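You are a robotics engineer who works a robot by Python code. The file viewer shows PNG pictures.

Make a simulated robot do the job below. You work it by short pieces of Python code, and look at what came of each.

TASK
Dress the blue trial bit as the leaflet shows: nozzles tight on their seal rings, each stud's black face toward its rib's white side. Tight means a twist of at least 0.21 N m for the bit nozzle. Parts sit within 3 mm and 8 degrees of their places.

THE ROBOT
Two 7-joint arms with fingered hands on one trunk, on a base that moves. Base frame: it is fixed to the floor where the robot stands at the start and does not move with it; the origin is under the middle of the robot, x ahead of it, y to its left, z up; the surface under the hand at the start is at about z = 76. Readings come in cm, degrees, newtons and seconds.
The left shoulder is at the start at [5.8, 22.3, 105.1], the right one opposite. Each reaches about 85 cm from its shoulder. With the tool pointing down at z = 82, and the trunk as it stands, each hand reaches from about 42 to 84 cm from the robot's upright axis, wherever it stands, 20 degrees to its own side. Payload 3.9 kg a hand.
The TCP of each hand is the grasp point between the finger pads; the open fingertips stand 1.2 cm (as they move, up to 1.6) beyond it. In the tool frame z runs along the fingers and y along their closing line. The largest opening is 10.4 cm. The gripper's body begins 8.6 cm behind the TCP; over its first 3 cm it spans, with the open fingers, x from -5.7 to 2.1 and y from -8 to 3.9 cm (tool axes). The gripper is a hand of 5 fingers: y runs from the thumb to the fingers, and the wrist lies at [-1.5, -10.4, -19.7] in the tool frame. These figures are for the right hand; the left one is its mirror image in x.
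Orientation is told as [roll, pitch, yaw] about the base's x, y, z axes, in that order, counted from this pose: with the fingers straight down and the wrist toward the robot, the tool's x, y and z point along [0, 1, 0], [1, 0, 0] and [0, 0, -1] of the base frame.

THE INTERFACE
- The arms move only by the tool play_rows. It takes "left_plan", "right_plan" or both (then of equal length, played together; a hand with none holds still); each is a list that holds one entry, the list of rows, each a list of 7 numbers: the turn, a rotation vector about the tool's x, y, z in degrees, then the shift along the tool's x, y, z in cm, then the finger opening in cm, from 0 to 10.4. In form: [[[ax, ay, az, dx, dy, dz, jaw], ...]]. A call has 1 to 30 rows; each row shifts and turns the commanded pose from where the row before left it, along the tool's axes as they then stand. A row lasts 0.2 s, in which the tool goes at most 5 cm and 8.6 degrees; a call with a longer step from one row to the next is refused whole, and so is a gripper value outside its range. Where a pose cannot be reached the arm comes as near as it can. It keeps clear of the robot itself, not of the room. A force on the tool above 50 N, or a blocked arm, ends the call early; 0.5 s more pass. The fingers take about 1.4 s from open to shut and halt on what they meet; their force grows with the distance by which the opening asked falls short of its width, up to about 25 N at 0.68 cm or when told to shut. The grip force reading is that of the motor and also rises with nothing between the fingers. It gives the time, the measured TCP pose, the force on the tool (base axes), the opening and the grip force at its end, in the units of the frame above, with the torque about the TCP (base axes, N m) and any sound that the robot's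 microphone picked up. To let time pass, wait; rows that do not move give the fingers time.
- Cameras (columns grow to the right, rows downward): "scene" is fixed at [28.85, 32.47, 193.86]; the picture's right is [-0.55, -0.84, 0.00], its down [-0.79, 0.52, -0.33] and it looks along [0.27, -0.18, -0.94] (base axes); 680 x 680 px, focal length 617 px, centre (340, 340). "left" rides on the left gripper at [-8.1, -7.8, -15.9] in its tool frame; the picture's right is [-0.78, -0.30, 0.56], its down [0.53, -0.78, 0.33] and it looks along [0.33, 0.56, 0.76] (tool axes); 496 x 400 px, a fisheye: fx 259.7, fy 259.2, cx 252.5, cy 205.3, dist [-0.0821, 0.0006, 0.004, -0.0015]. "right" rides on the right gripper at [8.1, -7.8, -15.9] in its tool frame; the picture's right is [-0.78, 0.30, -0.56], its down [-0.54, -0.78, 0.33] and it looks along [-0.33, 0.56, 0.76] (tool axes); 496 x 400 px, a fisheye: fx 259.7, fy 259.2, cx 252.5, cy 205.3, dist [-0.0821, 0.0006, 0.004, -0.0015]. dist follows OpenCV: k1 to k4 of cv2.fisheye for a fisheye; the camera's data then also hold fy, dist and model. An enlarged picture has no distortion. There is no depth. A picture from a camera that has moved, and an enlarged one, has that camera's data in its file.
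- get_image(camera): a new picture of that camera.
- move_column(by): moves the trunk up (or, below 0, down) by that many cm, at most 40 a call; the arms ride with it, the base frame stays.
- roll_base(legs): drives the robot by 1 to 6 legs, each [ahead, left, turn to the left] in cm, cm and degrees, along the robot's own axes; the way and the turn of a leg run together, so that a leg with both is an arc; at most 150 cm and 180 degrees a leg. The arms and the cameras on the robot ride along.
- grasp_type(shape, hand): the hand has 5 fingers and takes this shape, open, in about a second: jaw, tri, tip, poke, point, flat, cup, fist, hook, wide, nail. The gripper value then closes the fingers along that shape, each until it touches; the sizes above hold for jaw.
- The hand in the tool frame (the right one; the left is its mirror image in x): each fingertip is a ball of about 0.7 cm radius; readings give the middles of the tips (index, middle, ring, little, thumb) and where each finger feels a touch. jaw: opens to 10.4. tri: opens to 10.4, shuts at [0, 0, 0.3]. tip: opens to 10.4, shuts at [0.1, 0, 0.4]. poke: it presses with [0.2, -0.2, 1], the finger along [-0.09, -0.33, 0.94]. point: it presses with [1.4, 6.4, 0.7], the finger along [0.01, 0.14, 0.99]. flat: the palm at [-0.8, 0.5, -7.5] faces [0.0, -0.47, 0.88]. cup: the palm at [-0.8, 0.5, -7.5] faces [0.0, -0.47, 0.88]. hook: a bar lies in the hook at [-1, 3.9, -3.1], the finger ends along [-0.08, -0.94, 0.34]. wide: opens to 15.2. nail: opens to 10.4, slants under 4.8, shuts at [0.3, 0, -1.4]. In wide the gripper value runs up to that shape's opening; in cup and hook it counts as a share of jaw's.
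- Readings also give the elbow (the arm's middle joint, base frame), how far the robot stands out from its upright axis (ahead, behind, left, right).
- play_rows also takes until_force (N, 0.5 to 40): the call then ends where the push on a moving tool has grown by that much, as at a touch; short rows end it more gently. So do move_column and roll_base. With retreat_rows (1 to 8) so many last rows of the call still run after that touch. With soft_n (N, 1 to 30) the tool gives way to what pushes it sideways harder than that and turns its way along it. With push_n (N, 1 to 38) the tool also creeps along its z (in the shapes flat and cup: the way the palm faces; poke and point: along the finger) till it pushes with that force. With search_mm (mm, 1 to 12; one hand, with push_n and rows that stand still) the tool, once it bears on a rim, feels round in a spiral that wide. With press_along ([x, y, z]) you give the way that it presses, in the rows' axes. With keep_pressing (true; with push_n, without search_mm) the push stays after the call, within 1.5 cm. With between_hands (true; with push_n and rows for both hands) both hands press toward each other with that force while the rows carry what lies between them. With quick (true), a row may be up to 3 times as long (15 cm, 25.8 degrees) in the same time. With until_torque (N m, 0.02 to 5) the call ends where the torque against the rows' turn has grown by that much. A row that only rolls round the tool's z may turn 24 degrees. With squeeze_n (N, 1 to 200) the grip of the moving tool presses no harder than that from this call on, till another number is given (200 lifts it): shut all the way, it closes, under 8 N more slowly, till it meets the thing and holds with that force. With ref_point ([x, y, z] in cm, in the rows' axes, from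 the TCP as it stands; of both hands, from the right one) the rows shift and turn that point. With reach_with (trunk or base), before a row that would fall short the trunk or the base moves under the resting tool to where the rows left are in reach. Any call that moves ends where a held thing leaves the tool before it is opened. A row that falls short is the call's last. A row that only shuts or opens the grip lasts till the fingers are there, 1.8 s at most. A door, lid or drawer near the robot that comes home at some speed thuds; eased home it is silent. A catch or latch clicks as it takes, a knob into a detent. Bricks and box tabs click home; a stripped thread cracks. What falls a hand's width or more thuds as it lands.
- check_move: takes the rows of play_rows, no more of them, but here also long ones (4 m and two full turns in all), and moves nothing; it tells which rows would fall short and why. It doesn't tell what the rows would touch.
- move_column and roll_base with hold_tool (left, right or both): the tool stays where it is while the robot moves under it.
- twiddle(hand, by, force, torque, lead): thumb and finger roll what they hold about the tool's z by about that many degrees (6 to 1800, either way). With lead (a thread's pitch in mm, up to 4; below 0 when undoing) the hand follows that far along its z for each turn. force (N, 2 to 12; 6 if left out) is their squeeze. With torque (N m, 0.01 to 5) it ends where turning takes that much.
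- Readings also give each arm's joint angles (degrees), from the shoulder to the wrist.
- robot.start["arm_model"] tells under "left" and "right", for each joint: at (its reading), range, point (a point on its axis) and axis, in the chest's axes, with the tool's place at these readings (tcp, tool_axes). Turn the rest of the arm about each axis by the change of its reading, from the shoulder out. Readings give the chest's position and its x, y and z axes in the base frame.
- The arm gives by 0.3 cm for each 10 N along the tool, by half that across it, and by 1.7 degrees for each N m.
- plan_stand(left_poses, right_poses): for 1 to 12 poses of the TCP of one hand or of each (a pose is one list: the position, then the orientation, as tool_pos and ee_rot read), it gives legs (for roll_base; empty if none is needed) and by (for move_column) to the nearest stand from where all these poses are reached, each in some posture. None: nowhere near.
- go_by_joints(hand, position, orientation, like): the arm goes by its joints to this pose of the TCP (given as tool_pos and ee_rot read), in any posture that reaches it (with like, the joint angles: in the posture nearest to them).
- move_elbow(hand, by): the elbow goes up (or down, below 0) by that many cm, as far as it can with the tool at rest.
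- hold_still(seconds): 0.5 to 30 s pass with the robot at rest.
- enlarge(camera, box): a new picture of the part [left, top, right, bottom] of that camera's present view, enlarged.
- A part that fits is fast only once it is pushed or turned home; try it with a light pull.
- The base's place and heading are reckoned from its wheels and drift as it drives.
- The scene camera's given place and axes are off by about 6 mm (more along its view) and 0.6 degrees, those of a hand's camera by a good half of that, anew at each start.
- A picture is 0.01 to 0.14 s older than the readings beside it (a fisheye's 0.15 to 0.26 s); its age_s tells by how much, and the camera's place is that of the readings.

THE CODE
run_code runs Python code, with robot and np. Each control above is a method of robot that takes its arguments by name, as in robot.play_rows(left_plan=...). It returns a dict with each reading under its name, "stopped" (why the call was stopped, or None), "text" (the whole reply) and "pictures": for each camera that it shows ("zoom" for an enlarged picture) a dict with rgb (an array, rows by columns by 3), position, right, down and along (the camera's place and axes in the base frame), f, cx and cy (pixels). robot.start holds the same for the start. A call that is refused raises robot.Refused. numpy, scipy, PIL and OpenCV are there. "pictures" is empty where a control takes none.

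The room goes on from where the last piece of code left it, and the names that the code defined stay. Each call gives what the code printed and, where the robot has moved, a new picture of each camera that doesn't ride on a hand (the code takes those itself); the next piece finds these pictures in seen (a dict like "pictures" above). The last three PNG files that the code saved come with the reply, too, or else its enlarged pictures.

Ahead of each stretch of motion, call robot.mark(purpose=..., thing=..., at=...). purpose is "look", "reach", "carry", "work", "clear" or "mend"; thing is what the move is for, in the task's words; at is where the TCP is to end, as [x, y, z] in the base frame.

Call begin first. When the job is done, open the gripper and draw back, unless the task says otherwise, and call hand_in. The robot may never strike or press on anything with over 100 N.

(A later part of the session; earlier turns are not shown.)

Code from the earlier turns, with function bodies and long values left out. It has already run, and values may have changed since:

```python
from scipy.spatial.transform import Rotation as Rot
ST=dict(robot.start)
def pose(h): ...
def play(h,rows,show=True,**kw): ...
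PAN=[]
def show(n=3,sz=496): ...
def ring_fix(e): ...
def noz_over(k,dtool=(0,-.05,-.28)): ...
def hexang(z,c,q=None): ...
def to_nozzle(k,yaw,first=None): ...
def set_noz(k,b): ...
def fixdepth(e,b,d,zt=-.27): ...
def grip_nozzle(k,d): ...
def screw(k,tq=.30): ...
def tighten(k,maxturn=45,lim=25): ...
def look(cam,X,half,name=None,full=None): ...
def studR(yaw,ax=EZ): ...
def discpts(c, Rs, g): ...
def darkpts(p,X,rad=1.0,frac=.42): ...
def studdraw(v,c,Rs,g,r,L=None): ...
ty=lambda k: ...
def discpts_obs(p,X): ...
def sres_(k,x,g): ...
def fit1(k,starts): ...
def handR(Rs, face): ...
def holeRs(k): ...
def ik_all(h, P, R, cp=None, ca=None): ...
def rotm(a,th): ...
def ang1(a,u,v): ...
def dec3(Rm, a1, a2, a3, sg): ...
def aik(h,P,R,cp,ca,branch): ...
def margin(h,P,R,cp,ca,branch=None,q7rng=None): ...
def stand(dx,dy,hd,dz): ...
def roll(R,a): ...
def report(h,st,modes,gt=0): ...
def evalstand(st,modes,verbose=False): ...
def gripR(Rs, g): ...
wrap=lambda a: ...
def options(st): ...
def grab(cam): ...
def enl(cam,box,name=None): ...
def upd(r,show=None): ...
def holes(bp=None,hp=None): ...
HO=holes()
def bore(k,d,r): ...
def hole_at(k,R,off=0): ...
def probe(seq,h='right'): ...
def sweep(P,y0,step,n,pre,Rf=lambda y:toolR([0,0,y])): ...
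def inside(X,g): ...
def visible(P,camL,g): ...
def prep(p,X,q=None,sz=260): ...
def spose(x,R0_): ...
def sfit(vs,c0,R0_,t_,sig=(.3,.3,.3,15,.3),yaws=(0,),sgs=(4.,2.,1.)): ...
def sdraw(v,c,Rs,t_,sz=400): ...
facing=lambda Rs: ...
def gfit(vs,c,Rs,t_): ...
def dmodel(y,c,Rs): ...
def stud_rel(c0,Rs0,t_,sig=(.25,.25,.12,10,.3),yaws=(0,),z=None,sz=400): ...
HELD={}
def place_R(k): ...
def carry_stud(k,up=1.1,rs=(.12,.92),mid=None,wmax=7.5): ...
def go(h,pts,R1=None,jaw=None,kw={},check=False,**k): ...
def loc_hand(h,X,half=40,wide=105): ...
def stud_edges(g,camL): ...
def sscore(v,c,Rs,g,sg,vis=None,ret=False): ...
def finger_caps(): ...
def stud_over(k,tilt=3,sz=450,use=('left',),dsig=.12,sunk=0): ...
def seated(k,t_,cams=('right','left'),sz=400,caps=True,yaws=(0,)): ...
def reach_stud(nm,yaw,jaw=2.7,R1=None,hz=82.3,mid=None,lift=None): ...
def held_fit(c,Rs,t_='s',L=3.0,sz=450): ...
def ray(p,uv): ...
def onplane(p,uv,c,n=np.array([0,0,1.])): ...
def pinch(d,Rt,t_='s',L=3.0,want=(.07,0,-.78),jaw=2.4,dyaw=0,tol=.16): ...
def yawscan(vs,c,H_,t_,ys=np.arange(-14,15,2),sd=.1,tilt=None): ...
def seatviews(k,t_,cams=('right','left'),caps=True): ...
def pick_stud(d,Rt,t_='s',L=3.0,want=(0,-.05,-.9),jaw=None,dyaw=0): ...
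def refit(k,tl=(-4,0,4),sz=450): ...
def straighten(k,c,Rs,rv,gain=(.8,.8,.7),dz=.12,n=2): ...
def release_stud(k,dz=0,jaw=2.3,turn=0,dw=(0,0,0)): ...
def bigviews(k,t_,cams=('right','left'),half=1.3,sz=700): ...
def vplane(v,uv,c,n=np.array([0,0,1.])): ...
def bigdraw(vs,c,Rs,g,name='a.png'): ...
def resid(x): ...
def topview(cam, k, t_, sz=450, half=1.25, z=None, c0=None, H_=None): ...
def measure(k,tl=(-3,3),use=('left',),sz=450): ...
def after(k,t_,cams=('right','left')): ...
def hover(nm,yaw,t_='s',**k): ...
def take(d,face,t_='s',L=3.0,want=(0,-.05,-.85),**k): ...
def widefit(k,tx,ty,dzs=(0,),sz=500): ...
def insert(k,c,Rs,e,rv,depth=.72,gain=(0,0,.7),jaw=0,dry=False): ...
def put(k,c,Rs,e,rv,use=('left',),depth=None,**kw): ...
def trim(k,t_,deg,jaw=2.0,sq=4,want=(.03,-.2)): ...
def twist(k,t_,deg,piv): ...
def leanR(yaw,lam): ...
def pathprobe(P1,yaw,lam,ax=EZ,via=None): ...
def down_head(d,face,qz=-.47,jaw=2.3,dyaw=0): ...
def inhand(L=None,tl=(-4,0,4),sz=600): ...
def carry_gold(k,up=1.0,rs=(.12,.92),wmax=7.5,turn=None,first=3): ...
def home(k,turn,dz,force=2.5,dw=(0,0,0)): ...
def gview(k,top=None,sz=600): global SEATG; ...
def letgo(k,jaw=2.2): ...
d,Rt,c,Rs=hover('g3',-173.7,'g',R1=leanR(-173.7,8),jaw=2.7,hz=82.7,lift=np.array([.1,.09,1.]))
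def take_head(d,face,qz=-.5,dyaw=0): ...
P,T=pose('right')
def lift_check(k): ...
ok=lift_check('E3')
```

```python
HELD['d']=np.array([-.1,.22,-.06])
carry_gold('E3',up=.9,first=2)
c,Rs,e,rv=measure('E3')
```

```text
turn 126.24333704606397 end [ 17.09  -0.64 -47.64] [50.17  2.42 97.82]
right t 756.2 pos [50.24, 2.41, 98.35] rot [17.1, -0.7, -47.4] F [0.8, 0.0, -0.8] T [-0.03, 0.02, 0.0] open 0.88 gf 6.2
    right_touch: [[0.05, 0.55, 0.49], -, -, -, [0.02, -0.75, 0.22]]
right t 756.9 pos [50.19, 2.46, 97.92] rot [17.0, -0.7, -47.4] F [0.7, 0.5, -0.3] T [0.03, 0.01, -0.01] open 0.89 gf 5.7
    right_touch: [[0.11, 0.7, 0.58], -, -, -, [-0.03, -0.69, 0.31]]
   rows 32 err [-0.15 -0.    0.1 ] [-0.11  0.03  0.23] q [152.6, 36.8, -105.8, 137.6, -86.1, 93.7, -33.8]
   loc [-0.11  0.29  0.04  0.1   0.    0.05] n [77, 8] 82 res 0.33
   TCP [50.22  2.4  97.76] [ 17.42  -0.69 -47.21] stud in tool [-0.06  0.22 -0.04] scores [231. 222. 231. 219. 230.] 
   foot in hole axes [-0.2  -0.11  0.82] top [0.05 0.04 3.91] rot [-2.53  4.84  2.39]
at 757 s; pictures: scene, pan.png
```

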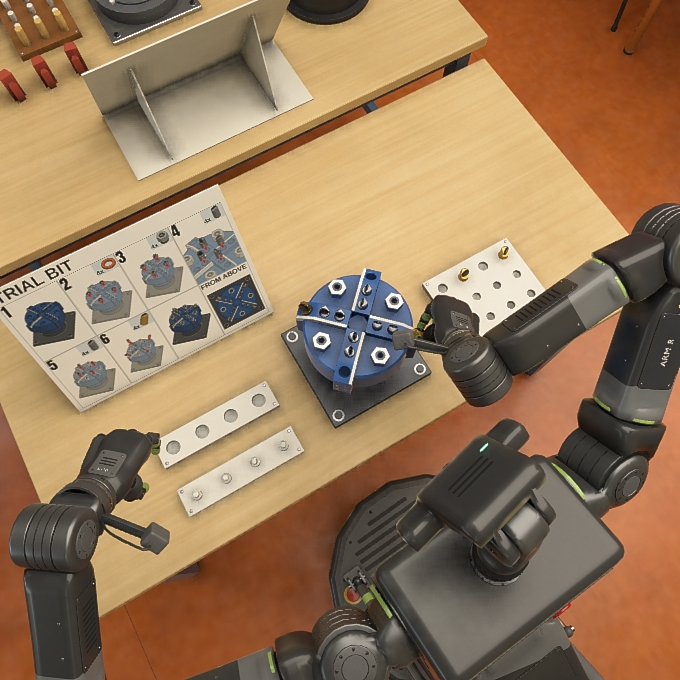

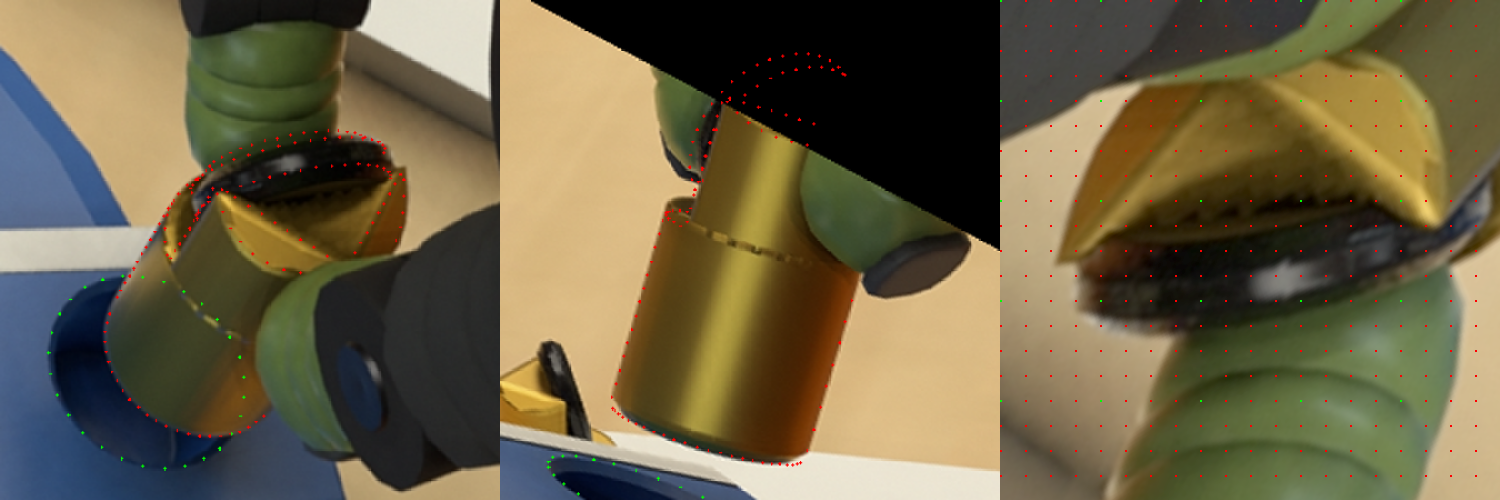

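```python
P,T=pose('right'); HELD.update(d=T.T@(c-P),R=T.T@Rs)
c,Rs,e,rv=measure('E3',use=('left','scene'))
```

```text
loc [-0.11  0.32  0.03  0.11  0.    0.05] n [77, 8] 80 res 0.34
   TCP [50.22  2.4  97.76] [ 17.44  -0.68 -47.21] stud in tool [-0.06  0.24 -0.02] scores [312. 300. 311. 316. 315.] 
   foot in hole axes [-0.2  -0.11  0.81] top [0.07 0.02 3.89] rot [-2.38  4.99  4.28]
at 757 s; pictures: pan.png
```

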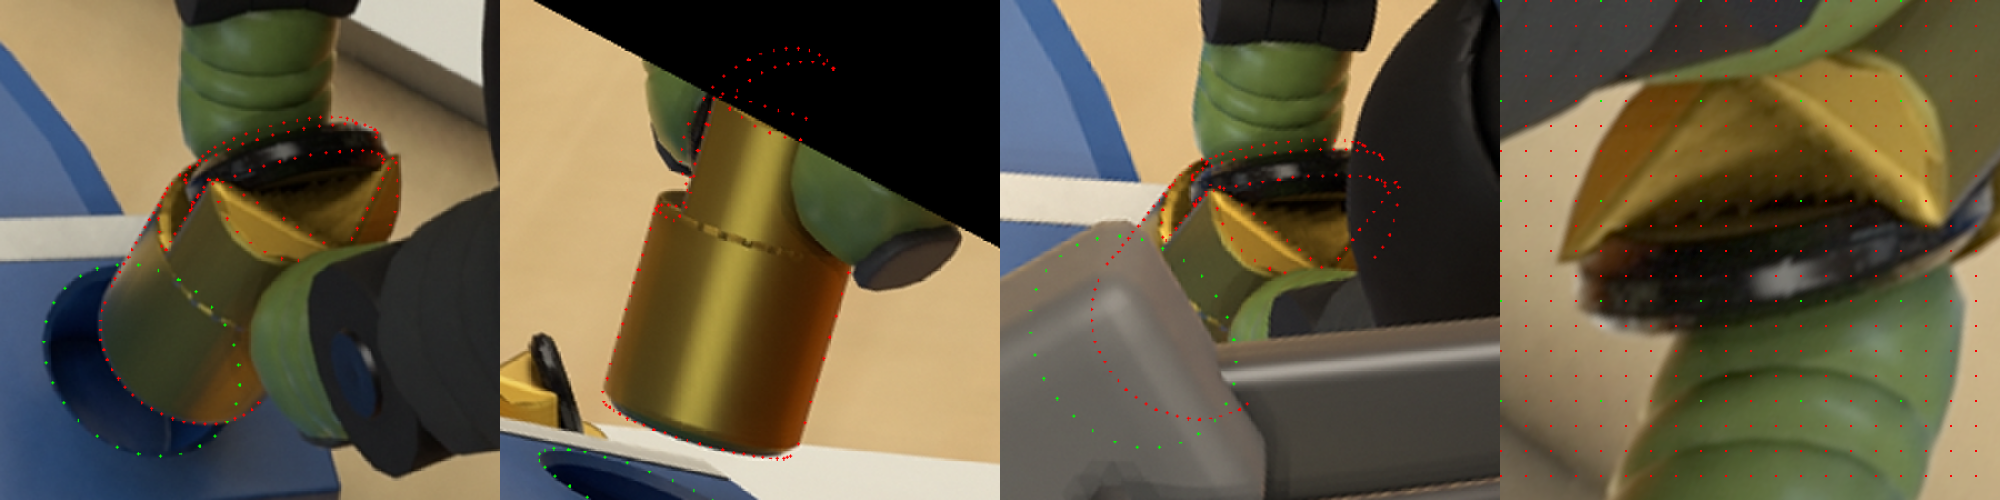

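```python
rv[2]=5
c,Rs,e,rv=put('E3',c,Rs,e,rv,gain=(.9,.85,1.0),depth=1.1)
```

```text
right t 759.0 pos [50.94, 2.99, 96.15] rot [19.4, -2.2, -53.8] F [0.3, -0.4, -1.3] T [-0.01, 0.0, -0.02] open 1.0 gf 6.4
    right_touch: [[0.13, 0.61, 0.53], -, -, -, [-0.02, -0.64, 0.29]]
depth asked 1.1
   loc [-0.01  0.06  0.21 -0.05  0.15  0.03] n [76, 8] 43 res 0.26
   TCP [50.84  2.92 96.05] [ 19.42  -2.21 -53.63] stud in tool [ 0.01  0.22 -0.12] scores [183. 173. 183. 152. 169.] 
   foot in hole axes [-0.13  0.04 -0.98] top [0.06 0.1  2.11] rot [-1.13  3.41 -2.13]
at 759 s; pictures: scene, pan.png
```

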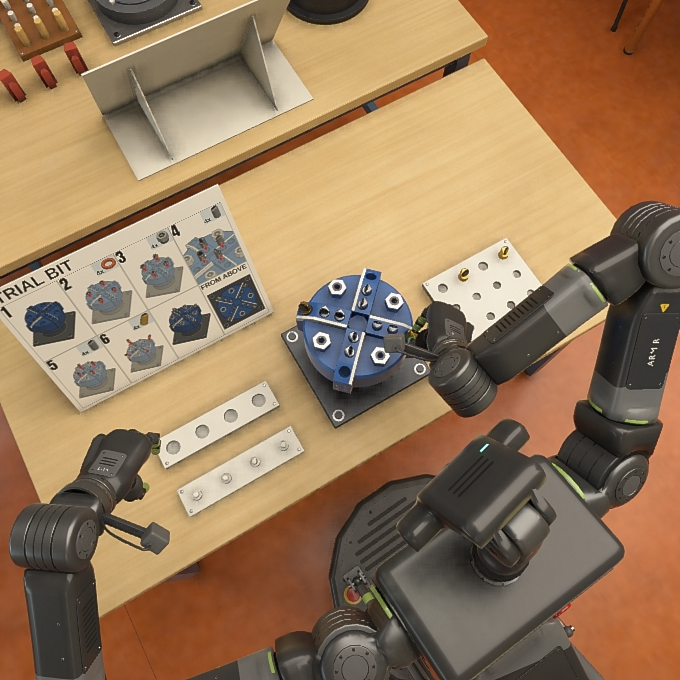

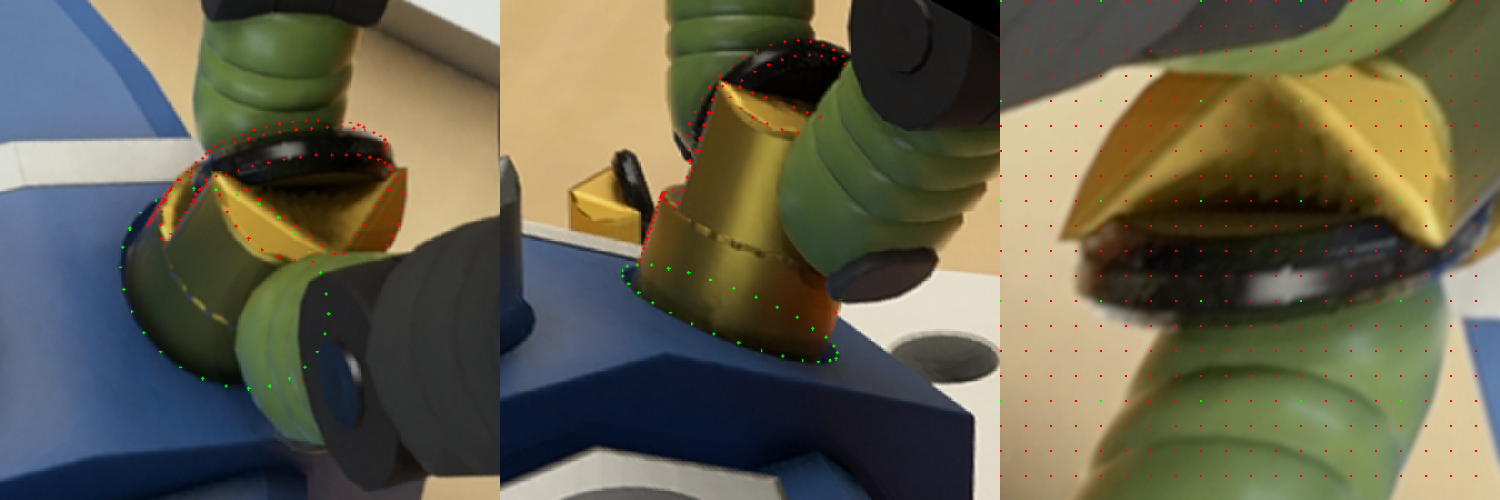

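```python
home('E3',0,.68,dw=(0,-.07,0))
P,T=pose('right'); print('TCP over mouth',(P-HO['E3'][0])@HO['E3'][1])
if (P-HO['E3'][0])@HO['E3'][1]<1.85:
    letgo('E3')
gview('E3')
```

```text
STOPPED: stopped in row 6 (right hand): the force on the tool changed by as much as was asked; the commanded pose now lies on the row's line, as far along as the tool got
right t 760.9 pos [51.07, 3.21, 95.76] rot [19.4, -2.1, -53.9] F [-0.6, -1.5, 0.6] T [-0.01, 0.03, -0.02] open 0.94 gf 5.9
    right_touch: [[0.07, 0.63, 0.45], -, -, -, [0.07, -0.7, 0.36]]
went 0.3504961197123597
TCP over mouth 1.6220761385779878
right t 763.0 pos [50.99, 3.17, 95.6] rot [19.4, -2.1, -53.9] F [0.5, 0.3, -0.1] T [-0.01, -0.01, 0.01] open 1.96 gf 0.1
    right_mean force: [-0.16, -0.24, 0.16]
   loc [-0.21  0.13 -0.06  0.08  0.1   0.12] n [75, 6] 41 res 0.33
    E3 top in hole axes [-0.02 -0.    1.63] rot [ 0.41  0.68 -1.01] [112, 79]
   loc [-0.13  0.21 -0.02  0.1   0.06  0.13] n [75, 2] 39 res 0.29
at 763 s; pictures: scene, pan.png
```

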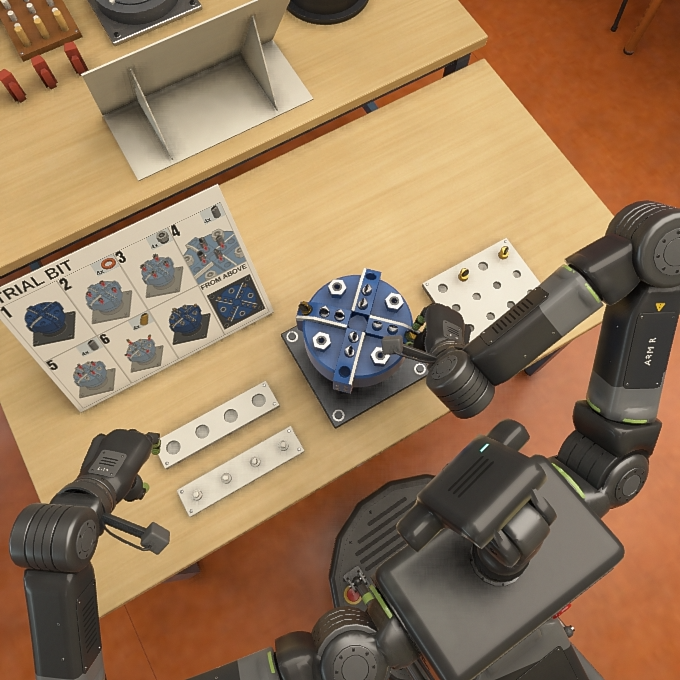

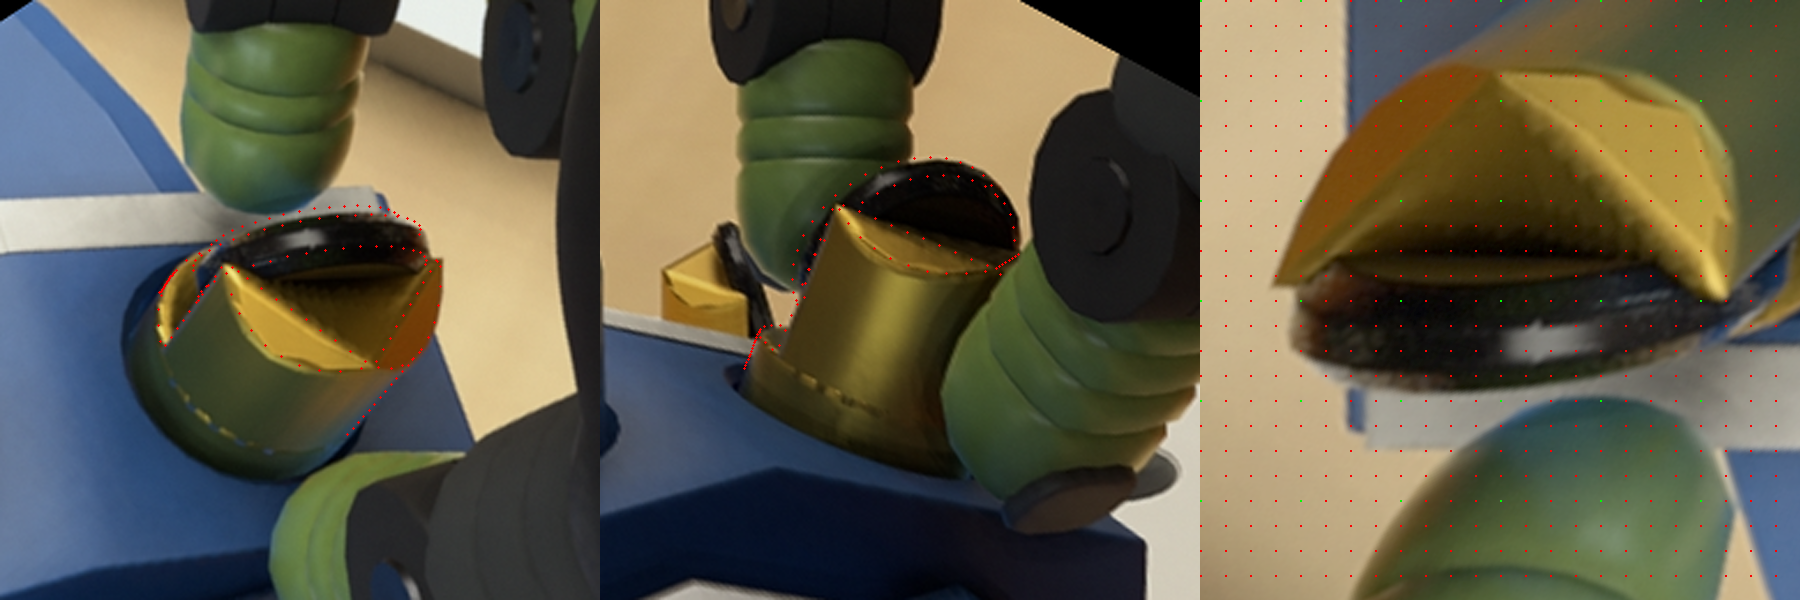

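```python
for y in (41,46,51,56): print('N3',y,' '.join('%d:%s'%(l,pathprobe(HO['N3'][0]+HO['N3'][1]*1.5,y,l,HO['N3'][1])) for l in (-28,-22,-17,-12)))
d,Rt,c,Rs=hover('g4',-160,'g',R1=leanR(-160,8),jaw=2.7,hz=82.7,lift=HO['E3'][1])
PAN.append(topview('scene','E3','g',500))
show(3,500)
seated('E3','g',cams=('scene',),caps=False); PAN.clear()
```

```text
N3 41 -28:. -22:. -17:. -12:.
N3 46 -28:6 -22:6 -17:6 -12:6
N3 51 -28:6 -22:6 -17:6 -12:6
N3 56 -28:6 -22:6 -17:6 -12:6
right t 769.5 pos [58.94, -28.45, 82.98] rot [-7.8, -0.3, -160.0] F [-0.1, -0.1, 0.8] T [-0.01, 0.01, -0.01] open 2.25 gf 0.0
   rows 27 err [-0.21 -0.1   0.28] [-0.29  0.21  0.  ] q [126.5, 45.7, -137.8, 66.2, -62.1, 109.7, -14.2]
   stud [ 59.06 -28.3   80.04] facing 199.0 axis [-0.  0.  1.] score 127.3 in tool [ 0.29 -0.33  2.78]
    E3 top in hole axes [-0.05 -0.01  1.66] rot [ 1.01  1.88 -3.24] [116]
at 770 s; pictures: scene, pan.png
```

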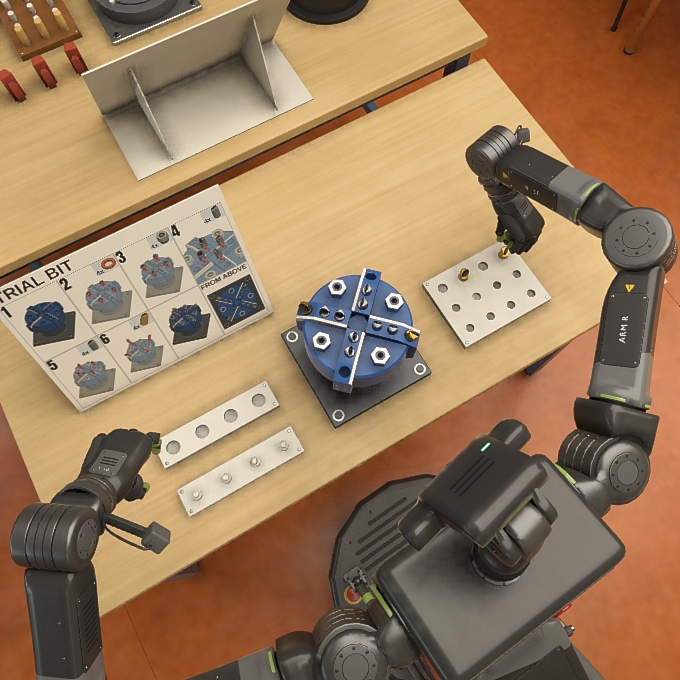

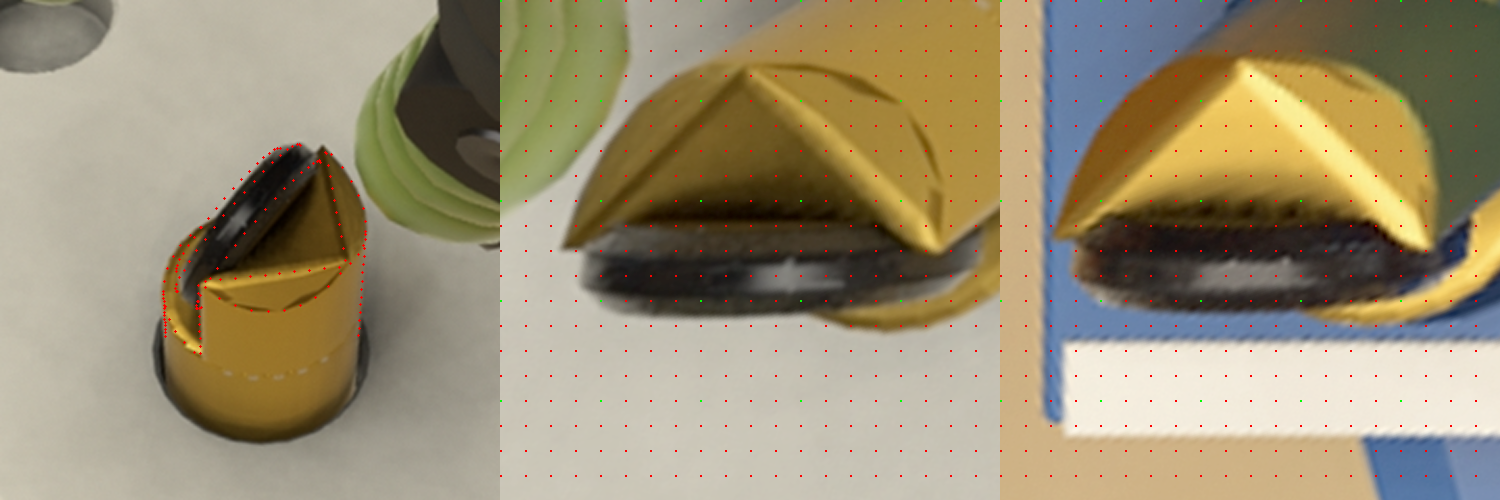

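```python
ok=take_head(d,200.6,qz=-.53,dyaw=-7)
if ok: ok=lift_check('N3'); print(ok)
show(2,550)
```

```text
right t 771.3 pos [59.48, -28.23, 80.16] rot [-7.9, -0.3, -167.0] F [-0.8, 0.2, 0.4] T [-0.03, 0.0, -0.01] open 2.13 gf 0.1
   rows 4 err [ 0.04 -0.02  0.16] [0.13 0.04 0.  ] q [121.5, 44.9, -136.8, 61.7, -58.8, 107.7, -10.0]
   want [-0.01  0.23 -0.11] in tool [ 0.09  0.28 -0.13] facing 200.51763920808042 130.0
right t 772.6 pos [59.47, -28.4, 80.11] rot [-7.9, -0.3, -167.0] F [-1.9, -0.3, 0.8] T [-0.02, 0.04, 0.03] open 0.66 gf 5.8
    right_mean force: [-0.9, -0.21, 0.57] | right_touch: [[0.07, 0.5, 0.62], -, -, -, [-0.01, -0.67, 0.21]]
ok True [ 0.09  0.26 -0.12]
right t 773.7 pos [59.47, -28.37, 82.39] rot [-7.9, -0.2, -166.9] F [0.5, 0.5, -1.5] T [-0.01, 0.0, 0.04] open 0.58 gf 6.5
    right_touch: [[0.02, 0.47, 0.53], -, -, -, [0.03, -0.73, 0.38]]
   rows 4 err [ 0.    0.03 -0.12] [ 0.02 -0.1   0.1 ] q [124.0, 45.2, -136.3, 62.1, -58.9, 110.3, -9.7]
   in tool [ 0.06  0.08 -0.02] rot vs held [ 1.43  6.66 -2.97] 135
True
at 774 s; pictures: scene, pan.png
```

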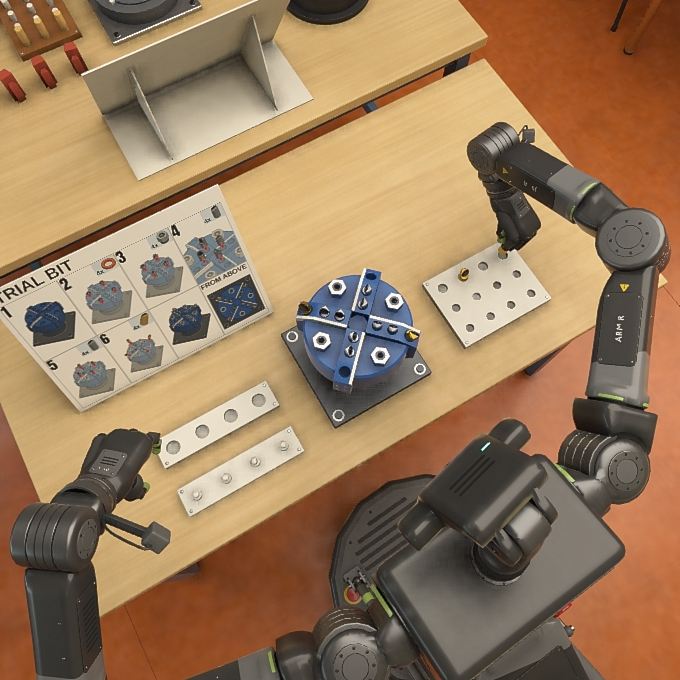

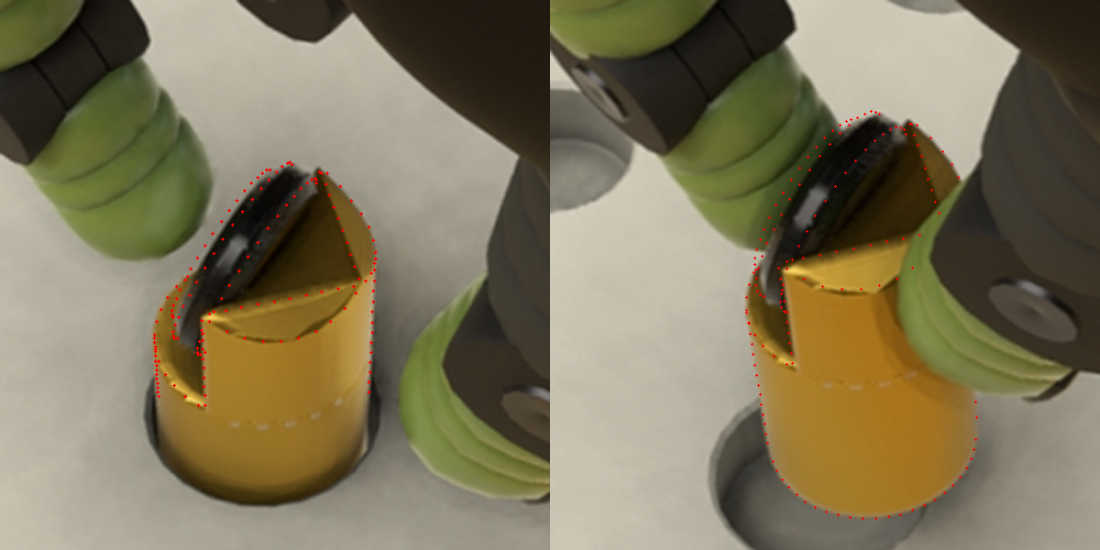

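```python
HELD['R']=HELD['R']@Rot.from_rotvec(np.radians([0,7,-1])).as_matrix(); HELD['d']=np.array([.06,.12,-.02])
carry_gold('N3',up=.9,first=2,rs=(.08,.94),wmax=8.2)
c,Rs,e,rv=measure('N3')
```

```text
turn 201.60576160939652 end [17.85 -3.77 32.15] [65.38  1.08 97.8 ]
right t 780.2 pos [64.13, -4.07, 103.67] rot [6.2, 1.9, 2.3] F [-0.3, -0.6, -2.2] T [-0.02, -0.03, 0.01] open 0.45 gf 5.7
    right_touch: [[0.01, 0.53, 0.47], -, -, -, [0.05, -0.69, 0.39]]
right t 783.0 pos [65.76, 1.23, 97.8] rot [17.7, -3.5, 32.0] F [-0.5, -0.6, -1.4] T [-0.01, 0.02, -0.03] open 0.45 gf 6.0
    right_touch: [[-0.02, 0.48, 0.47], -, -, -, [0.01, -0.7, 0.41]]
   rows 42 err [ 0.21  0.11 -0.  ] [-0.27  0.15 -0.15] q [124.4, 53.3, -100.7, 98.8, -68.4, 52.8, -163.5]
   loc [-0.4   0.03 -0.04  0.01  0.14  0.05] n [76, 5] 58 res 0.36
   TCP [65.57  1.25 97.77] [17.71 -4.01 32.1 ] stud in tool [0.04 0.15 0.2 ] scores [275. 275. 275. 262. 216.] 
   foot in hole axes [ 0.32 -0.19  0.66] top [ 0.32 -0.07  3.76] rot [-2.38  0.03  1.53]
at 783 s; pictures: scene, pan.png
```

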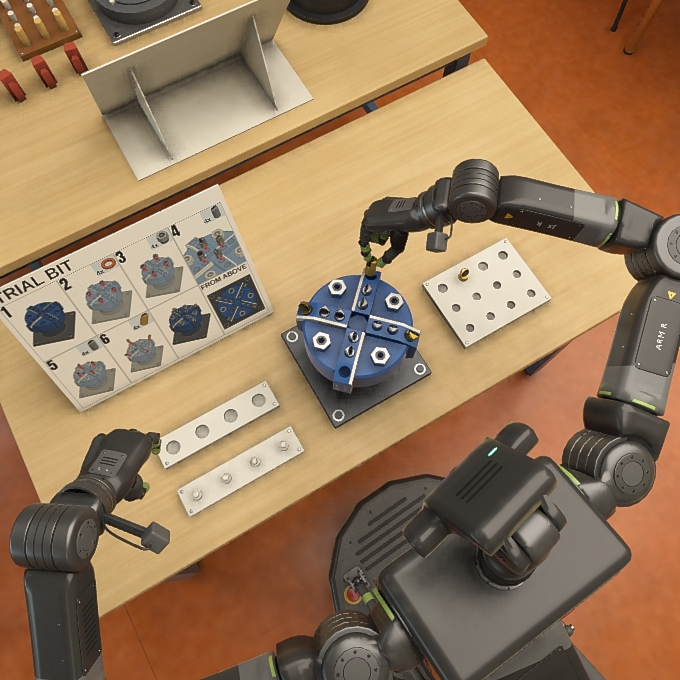

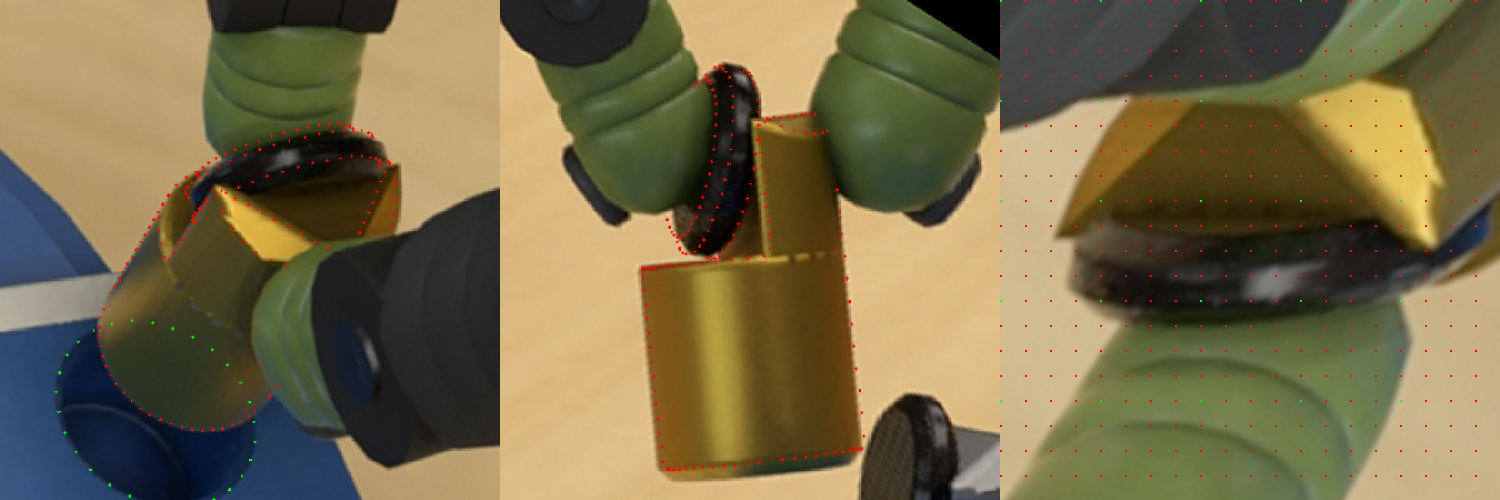

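```python
rv[2]=-1.8
c,Rs,e,rv=put('N3',c,Rs,e,rv,gain=(.9,.8,.5),depth=1.1,use=('left','scene'))
```

```text
right t 784.9 pos [64.87, 1.53, 96.15] rot [20.0, -3.7, 32.7] F [0.5, 0.8, 0.3] T [0.0, -0.01, 0.03] open 0.45 gf 5.7
    right_touch: [[-0.04, 0.55, 0.57], -, -, -, [-0.01, -0.65, 0.4]]
depth asked 1.1
   loc [-0.09  0.19  0.05  0.12  0.05  0.06] n [76, 8] 34 res 0.34
   TCP [64.78  1.67 96.09] [20.14 -3.95 32.77] stud in tool [0.03 0.13 0.16] scores [310. 314. 294. 305. 311.] 
   foot in hole axes [ 0.   -0.04 -1.17] top [-0.04 -0.01  1.93] rot [-0.41 -0.75 -2.62]
at 785 s; pictures: scene, pan.png
```

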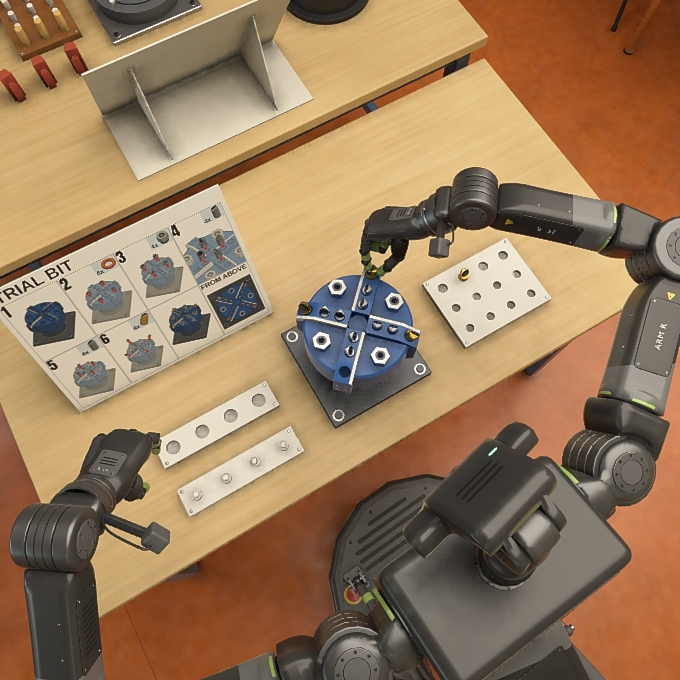

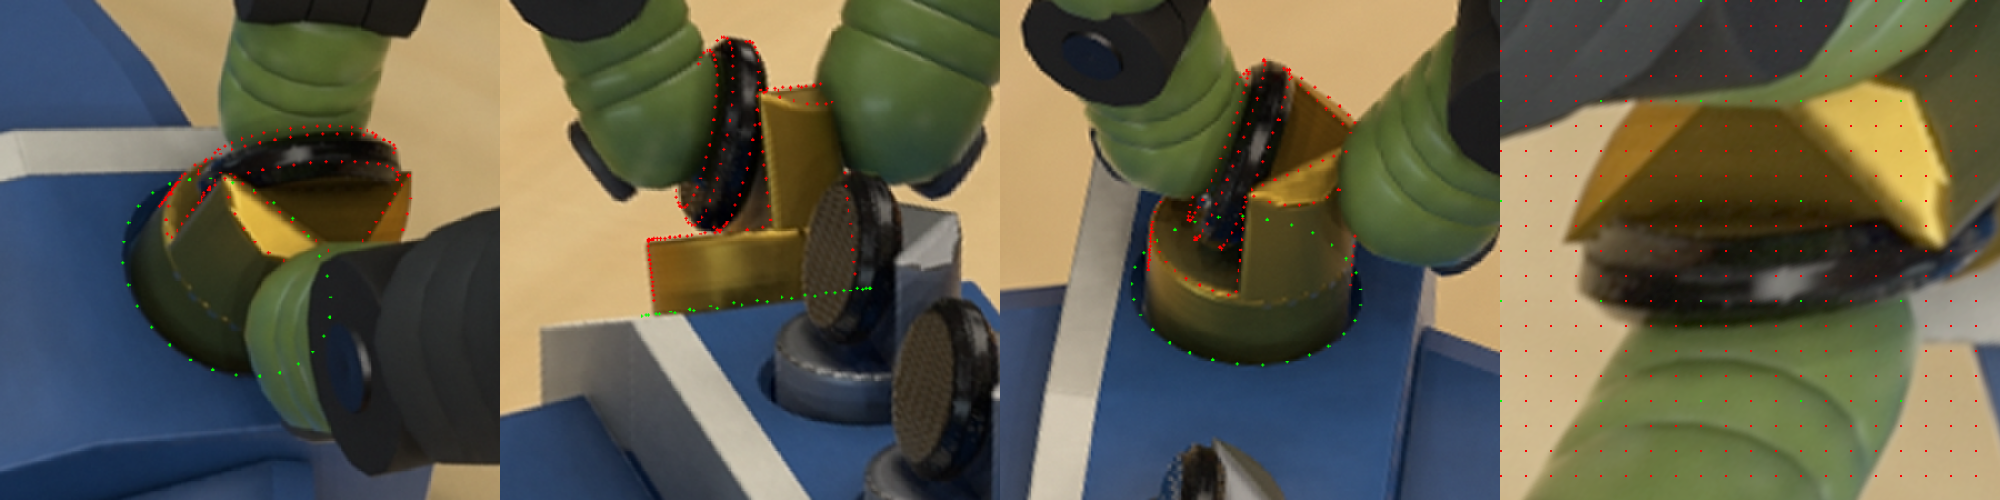

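```python
home('N3',0.7,.5)
P,T=pose('right'); print('TCP over mouth',(P-HO['N3'][0])@HO['N3'][1])
if (P-HO['N3'][0])@HO['N3'][1]<2.0:
    letgo('N3')
gview('N3')
```

```text
STOPPED: stopped in row 5 (right hand): the force on the tool changed by as much as was asked; the commanded pose now lies on the row's line, as far along as the tool got
right t 786.6 pos [64.8, 1.65, 95.8] rot [20.2, -4.2, 33.2] F [-0.3, -1.1, -0.3] T [-0.03, 0.01, 0.02] open 0.5 gf 5.3
    right_touch: [[0.06, 0.52, 0.52], -, -, -, [0.07, -0.76, 0.37]]
went 0.28782162517557824
TCP over mouth 1.7792418271661639
right t 788.5 pos [64.78, 1.7, 95.79] rot [20.2, -4.2, 33.2] F [0.5, -0.4, -0.1] T [0.02, 0.02, 0.0] open 2.29 gf 0.0
    right_mean force: [0.08, -0.44, 0.07]
   loc [-0.12  0.04  0.05  0.08  0.06  0.03] n [76, 5] 21 res 0.28
    N3 top in hole axes [ 0.01 -0.04  1.63] rot [0.31 1.3  1.57] [117, 138]
   loc [-0.02 -0.01  0.18  0.08 -0.01 -0.01] n [75, 0] 20 res 0.19
at 789 s; pictures: scene, pan.png
```

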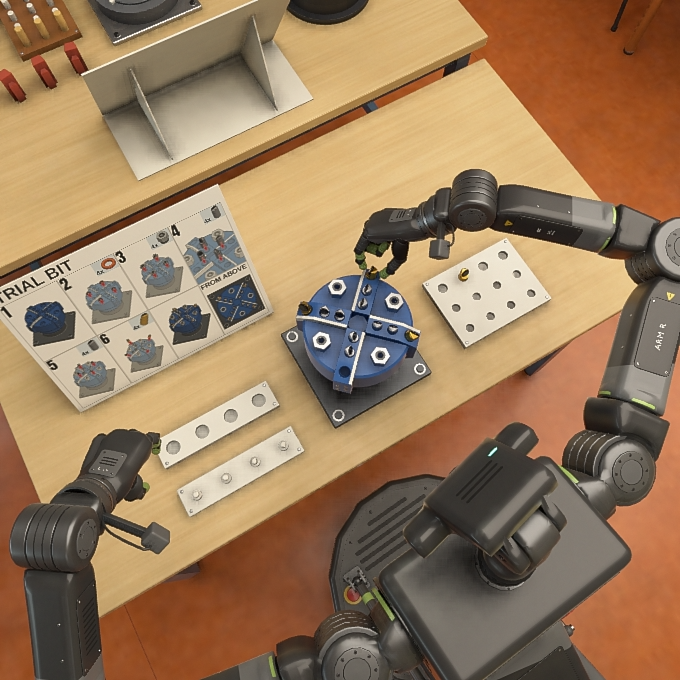

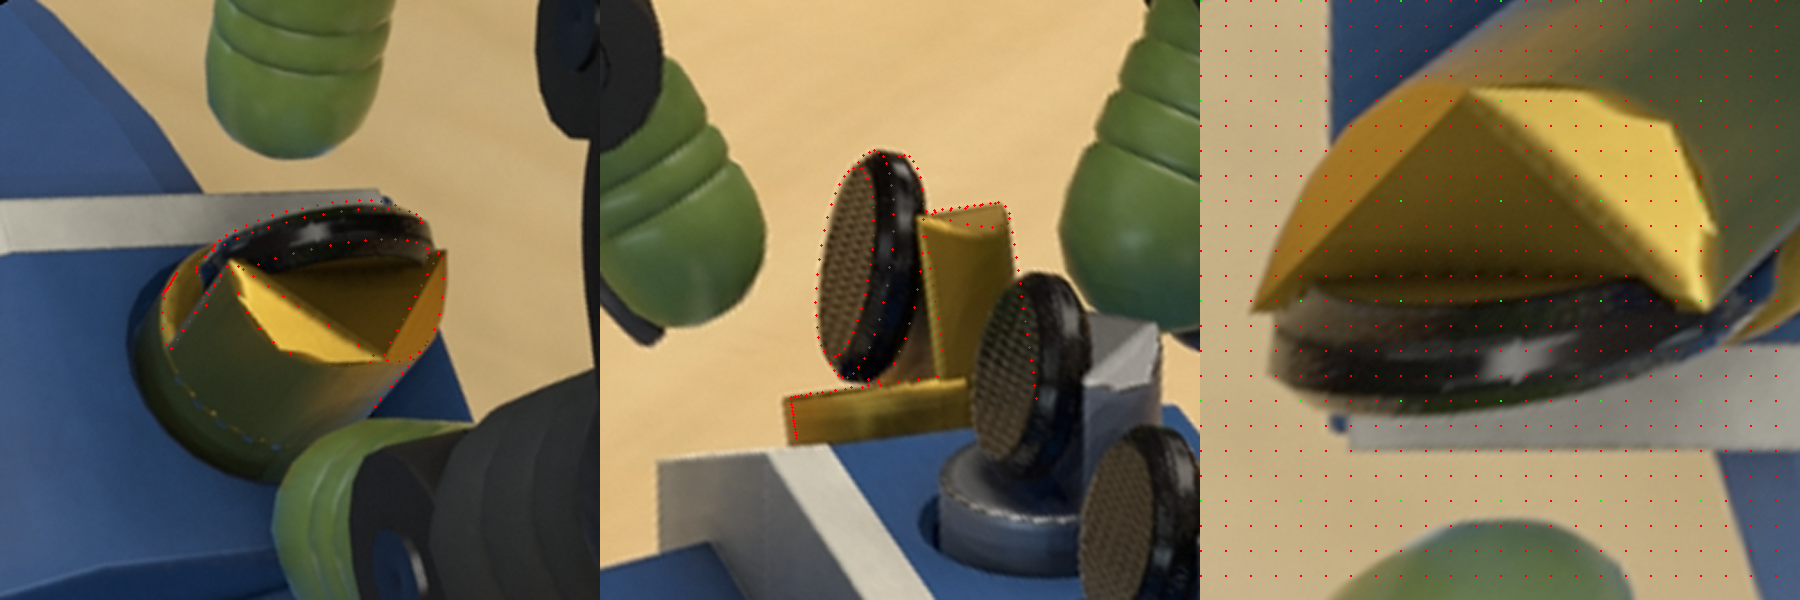

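```python
d,Rt,c,Rs=hover('g2',-4,'g',R1=leanR(-4,-8),jaw=2.7,hz=82.7,lift=HO['N3'][1],mid=[63.5,-6.5,101.5])
PAN.append(topview('scene','N3','g',500))
show(3,500)
seated('N3','g',cams=('scene',),caps=False); PAN.clear()
```

```text
right t 791.9 pos [59.87, -18.8, 82.84] rot [7.5, -0.2, -3.9] F [0.2, 0.3, -0.3] T [0.02, -0.01, 0.03] open 2.55 gf 0.1
   rows 15 err [ 0.06 -0.41  0.14] [-0.51 -0.17  0.1 ] q [115.8, 82.5, -109.8, 119.1, -113.1, 53.3, -128.9]
   stud [ 59.45 -18.32  79.9 ] facing 176.3 axis [-0. -0.  1.] score 144.9 in tool [-0.01 -0.13  2.71]
    N3 top in hole axes [-0.01 -0.    1.68] rot [ 0.3  -0.13  1.68] [135]
at 792 s; pictures: scene, pan.png
```

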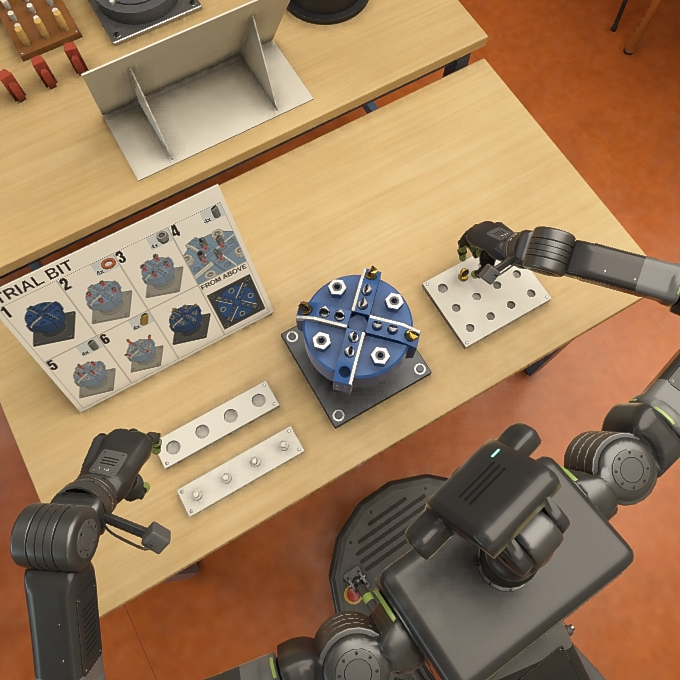

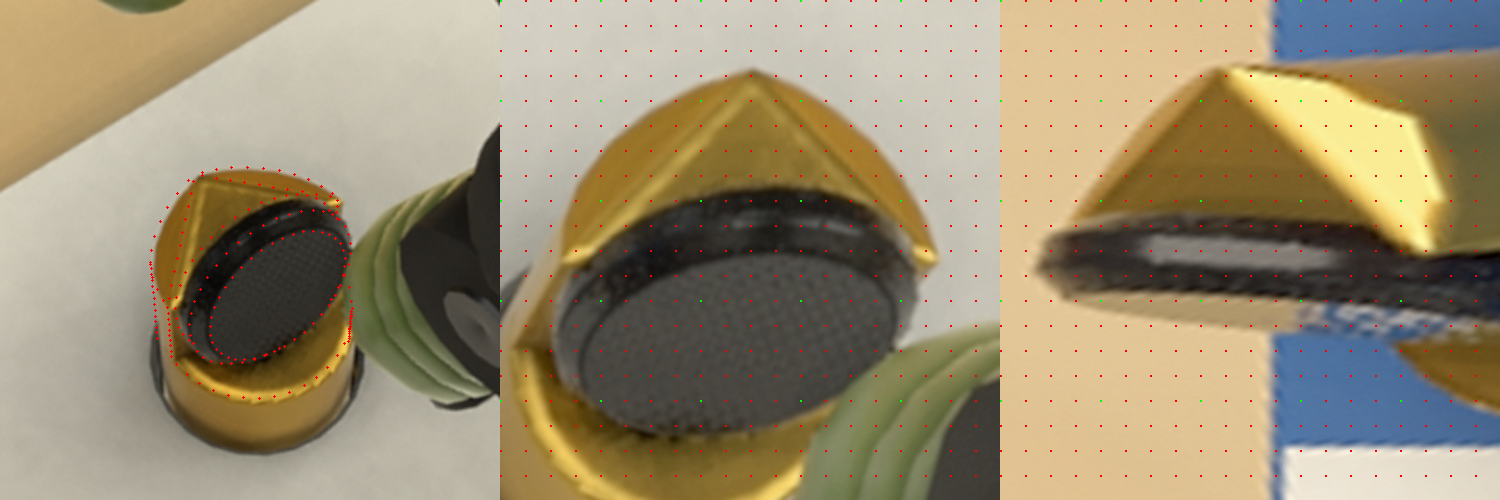

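```python
d,Rt,c,Rs=stud_rel(c,Rs,'g'); PAN.clear()
ok=take_head(d,175.8,qz=-.5)
if ok: ok=lift_check('S3'); print(ok)
show(2,550)
```

```text
stud [ 59.44 -18.32  79.92] facing 175.7 axis [-0. -0.  1.] score 137.6 in tool [-0.01 -0.14  2.69]
right t 794.0 pos [59.78, -18.51, 80.05] rot [7.7, -0.2, -3.8] F [0.4, 1.0, 0.6] T [-0.01, 0.03, 0.01] open 1.97 gf 0.0
   rows 4 err [-0.09 -0.09  0.16] [ 0.03 -0.06  0.03] q [116.8, 81.1, -116.5, 118.6, -117.7, 48.7, -125.2]
   want [ 0.1  -0.23 -0.08] in tool [ 0.03 -0.32 -0.07] facing 175.01763627525384 154.7
right t 795.4 pos [59.82, -18.52, 80.08] rot [7.5, -0.2, -3.9] F [1.2, 0.1, 1.1] T [0.0, 0.0, 0.02] open 0.43 gf 6.3
    right_mean force: [0.43, -0.01, 0.26] | right_touch: [[0.05, 0.64, 0.46], -, -, -, [-0.03, -0.58, 0.55]]
ok True [ 0.03 -0.27 -0.07]
right t 796.5 pos [59.92, -18.5, 82.6] rot [7.5, -0.2, -3.9] F [-1.0, -0.3, -0.1] T [-0.01, 0.02, 0.0] open 0.49 gf 5.6
    right_touch: [[-0.05, 0.58, 0.44], -, -, -, [0.03, -0.67, 0.57]]
   rows 4 err [0.1  0.02 0.12] [0. 0. 0.] q [119.0, 81.7, -113.9, 119.1, -113.8, 52.4, -127.7]
   in tool [ 0.06 -0.29 -0.08] rot vs held [ 1.57 -2.12 -1.99] 117
True
at 797 s; pictures: scene, pan.png
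```

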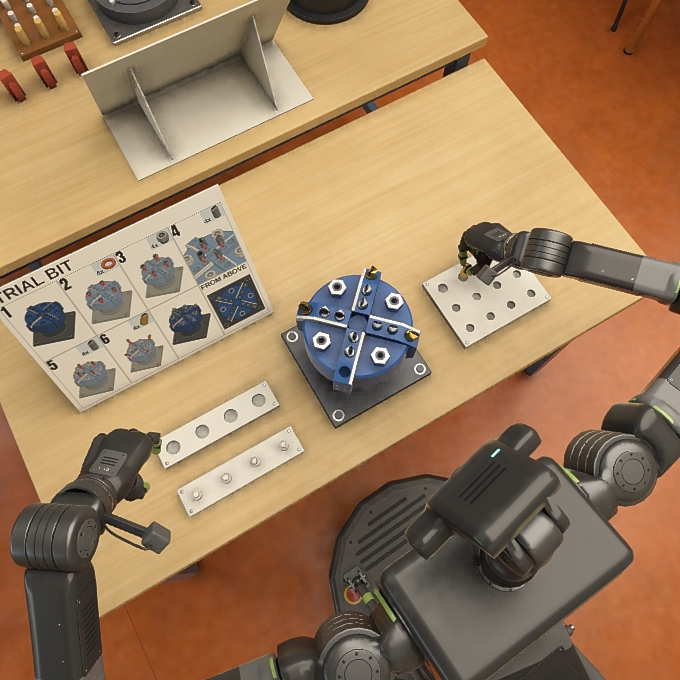

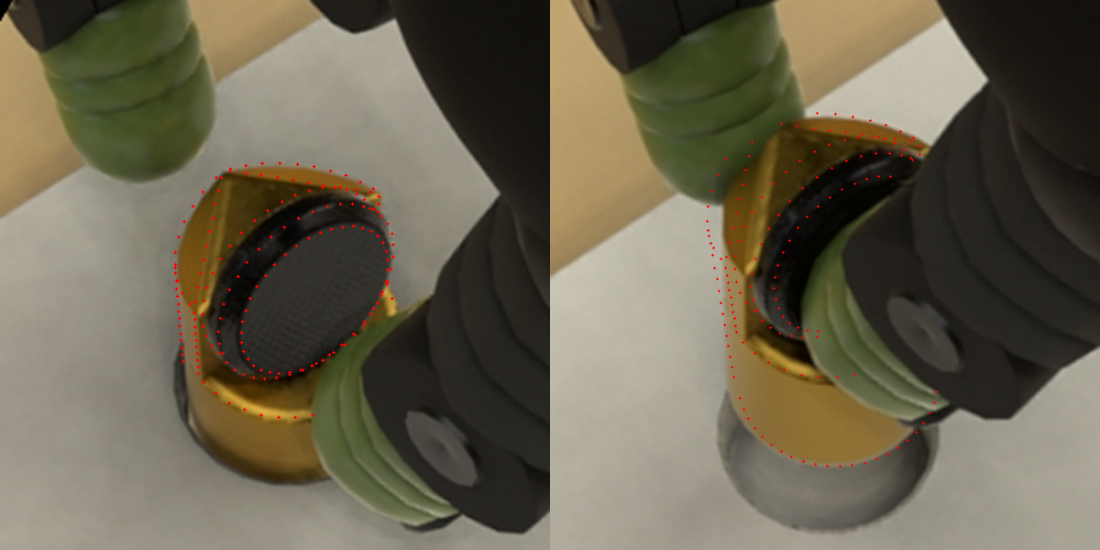

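```python
HELD['d']=np.array([.02,-.4,-.02])
carry_gold('S3',up=.9,first=2)
c,Rs,e,rv=measure('S3',use=('left','scene'))
```

```text
turn 45.39028371044128 end [-17.5   -0.05  41.58] [51.54 17.66 97.83]
right t 802.1 pos [51.89, 17.68, 97.74] rot [-17.1, -0.1, 41.2] F [0.1, 0.6, -0.9] T [-0.01, 0.02, -0.03] open 0.49 gf 6.1
    right_touch: [[0.0, 0.65, 0.49], -, -, -, [0.05, -0.74, 0.46]]
   rows 23 err [ 0.18 -0.02 -0.09] [ 0.33  0.23 -0.38] q [142.0, 20.7, -100.5, 123.1, -96.2, 67.9, -119.4]
   loc [-0.15 -0.03 -0.04 -0.05 -0.1  -0.01] n [46, 18] 22 res 0.35
   TCP [51.7  17.82 97.76] [-17.04  -0.16  41.45] stud in tool [-0.1  -0.39  0.04] scores [294. 304. 304. 252. 253.] 
   foot in hole axes [-0.42 -0.2   0.79] top [-0.24  0.07  3.87] rot [-4.98  3.36  0.2 ]
at 802 s; pictures: scene, pan.png
```

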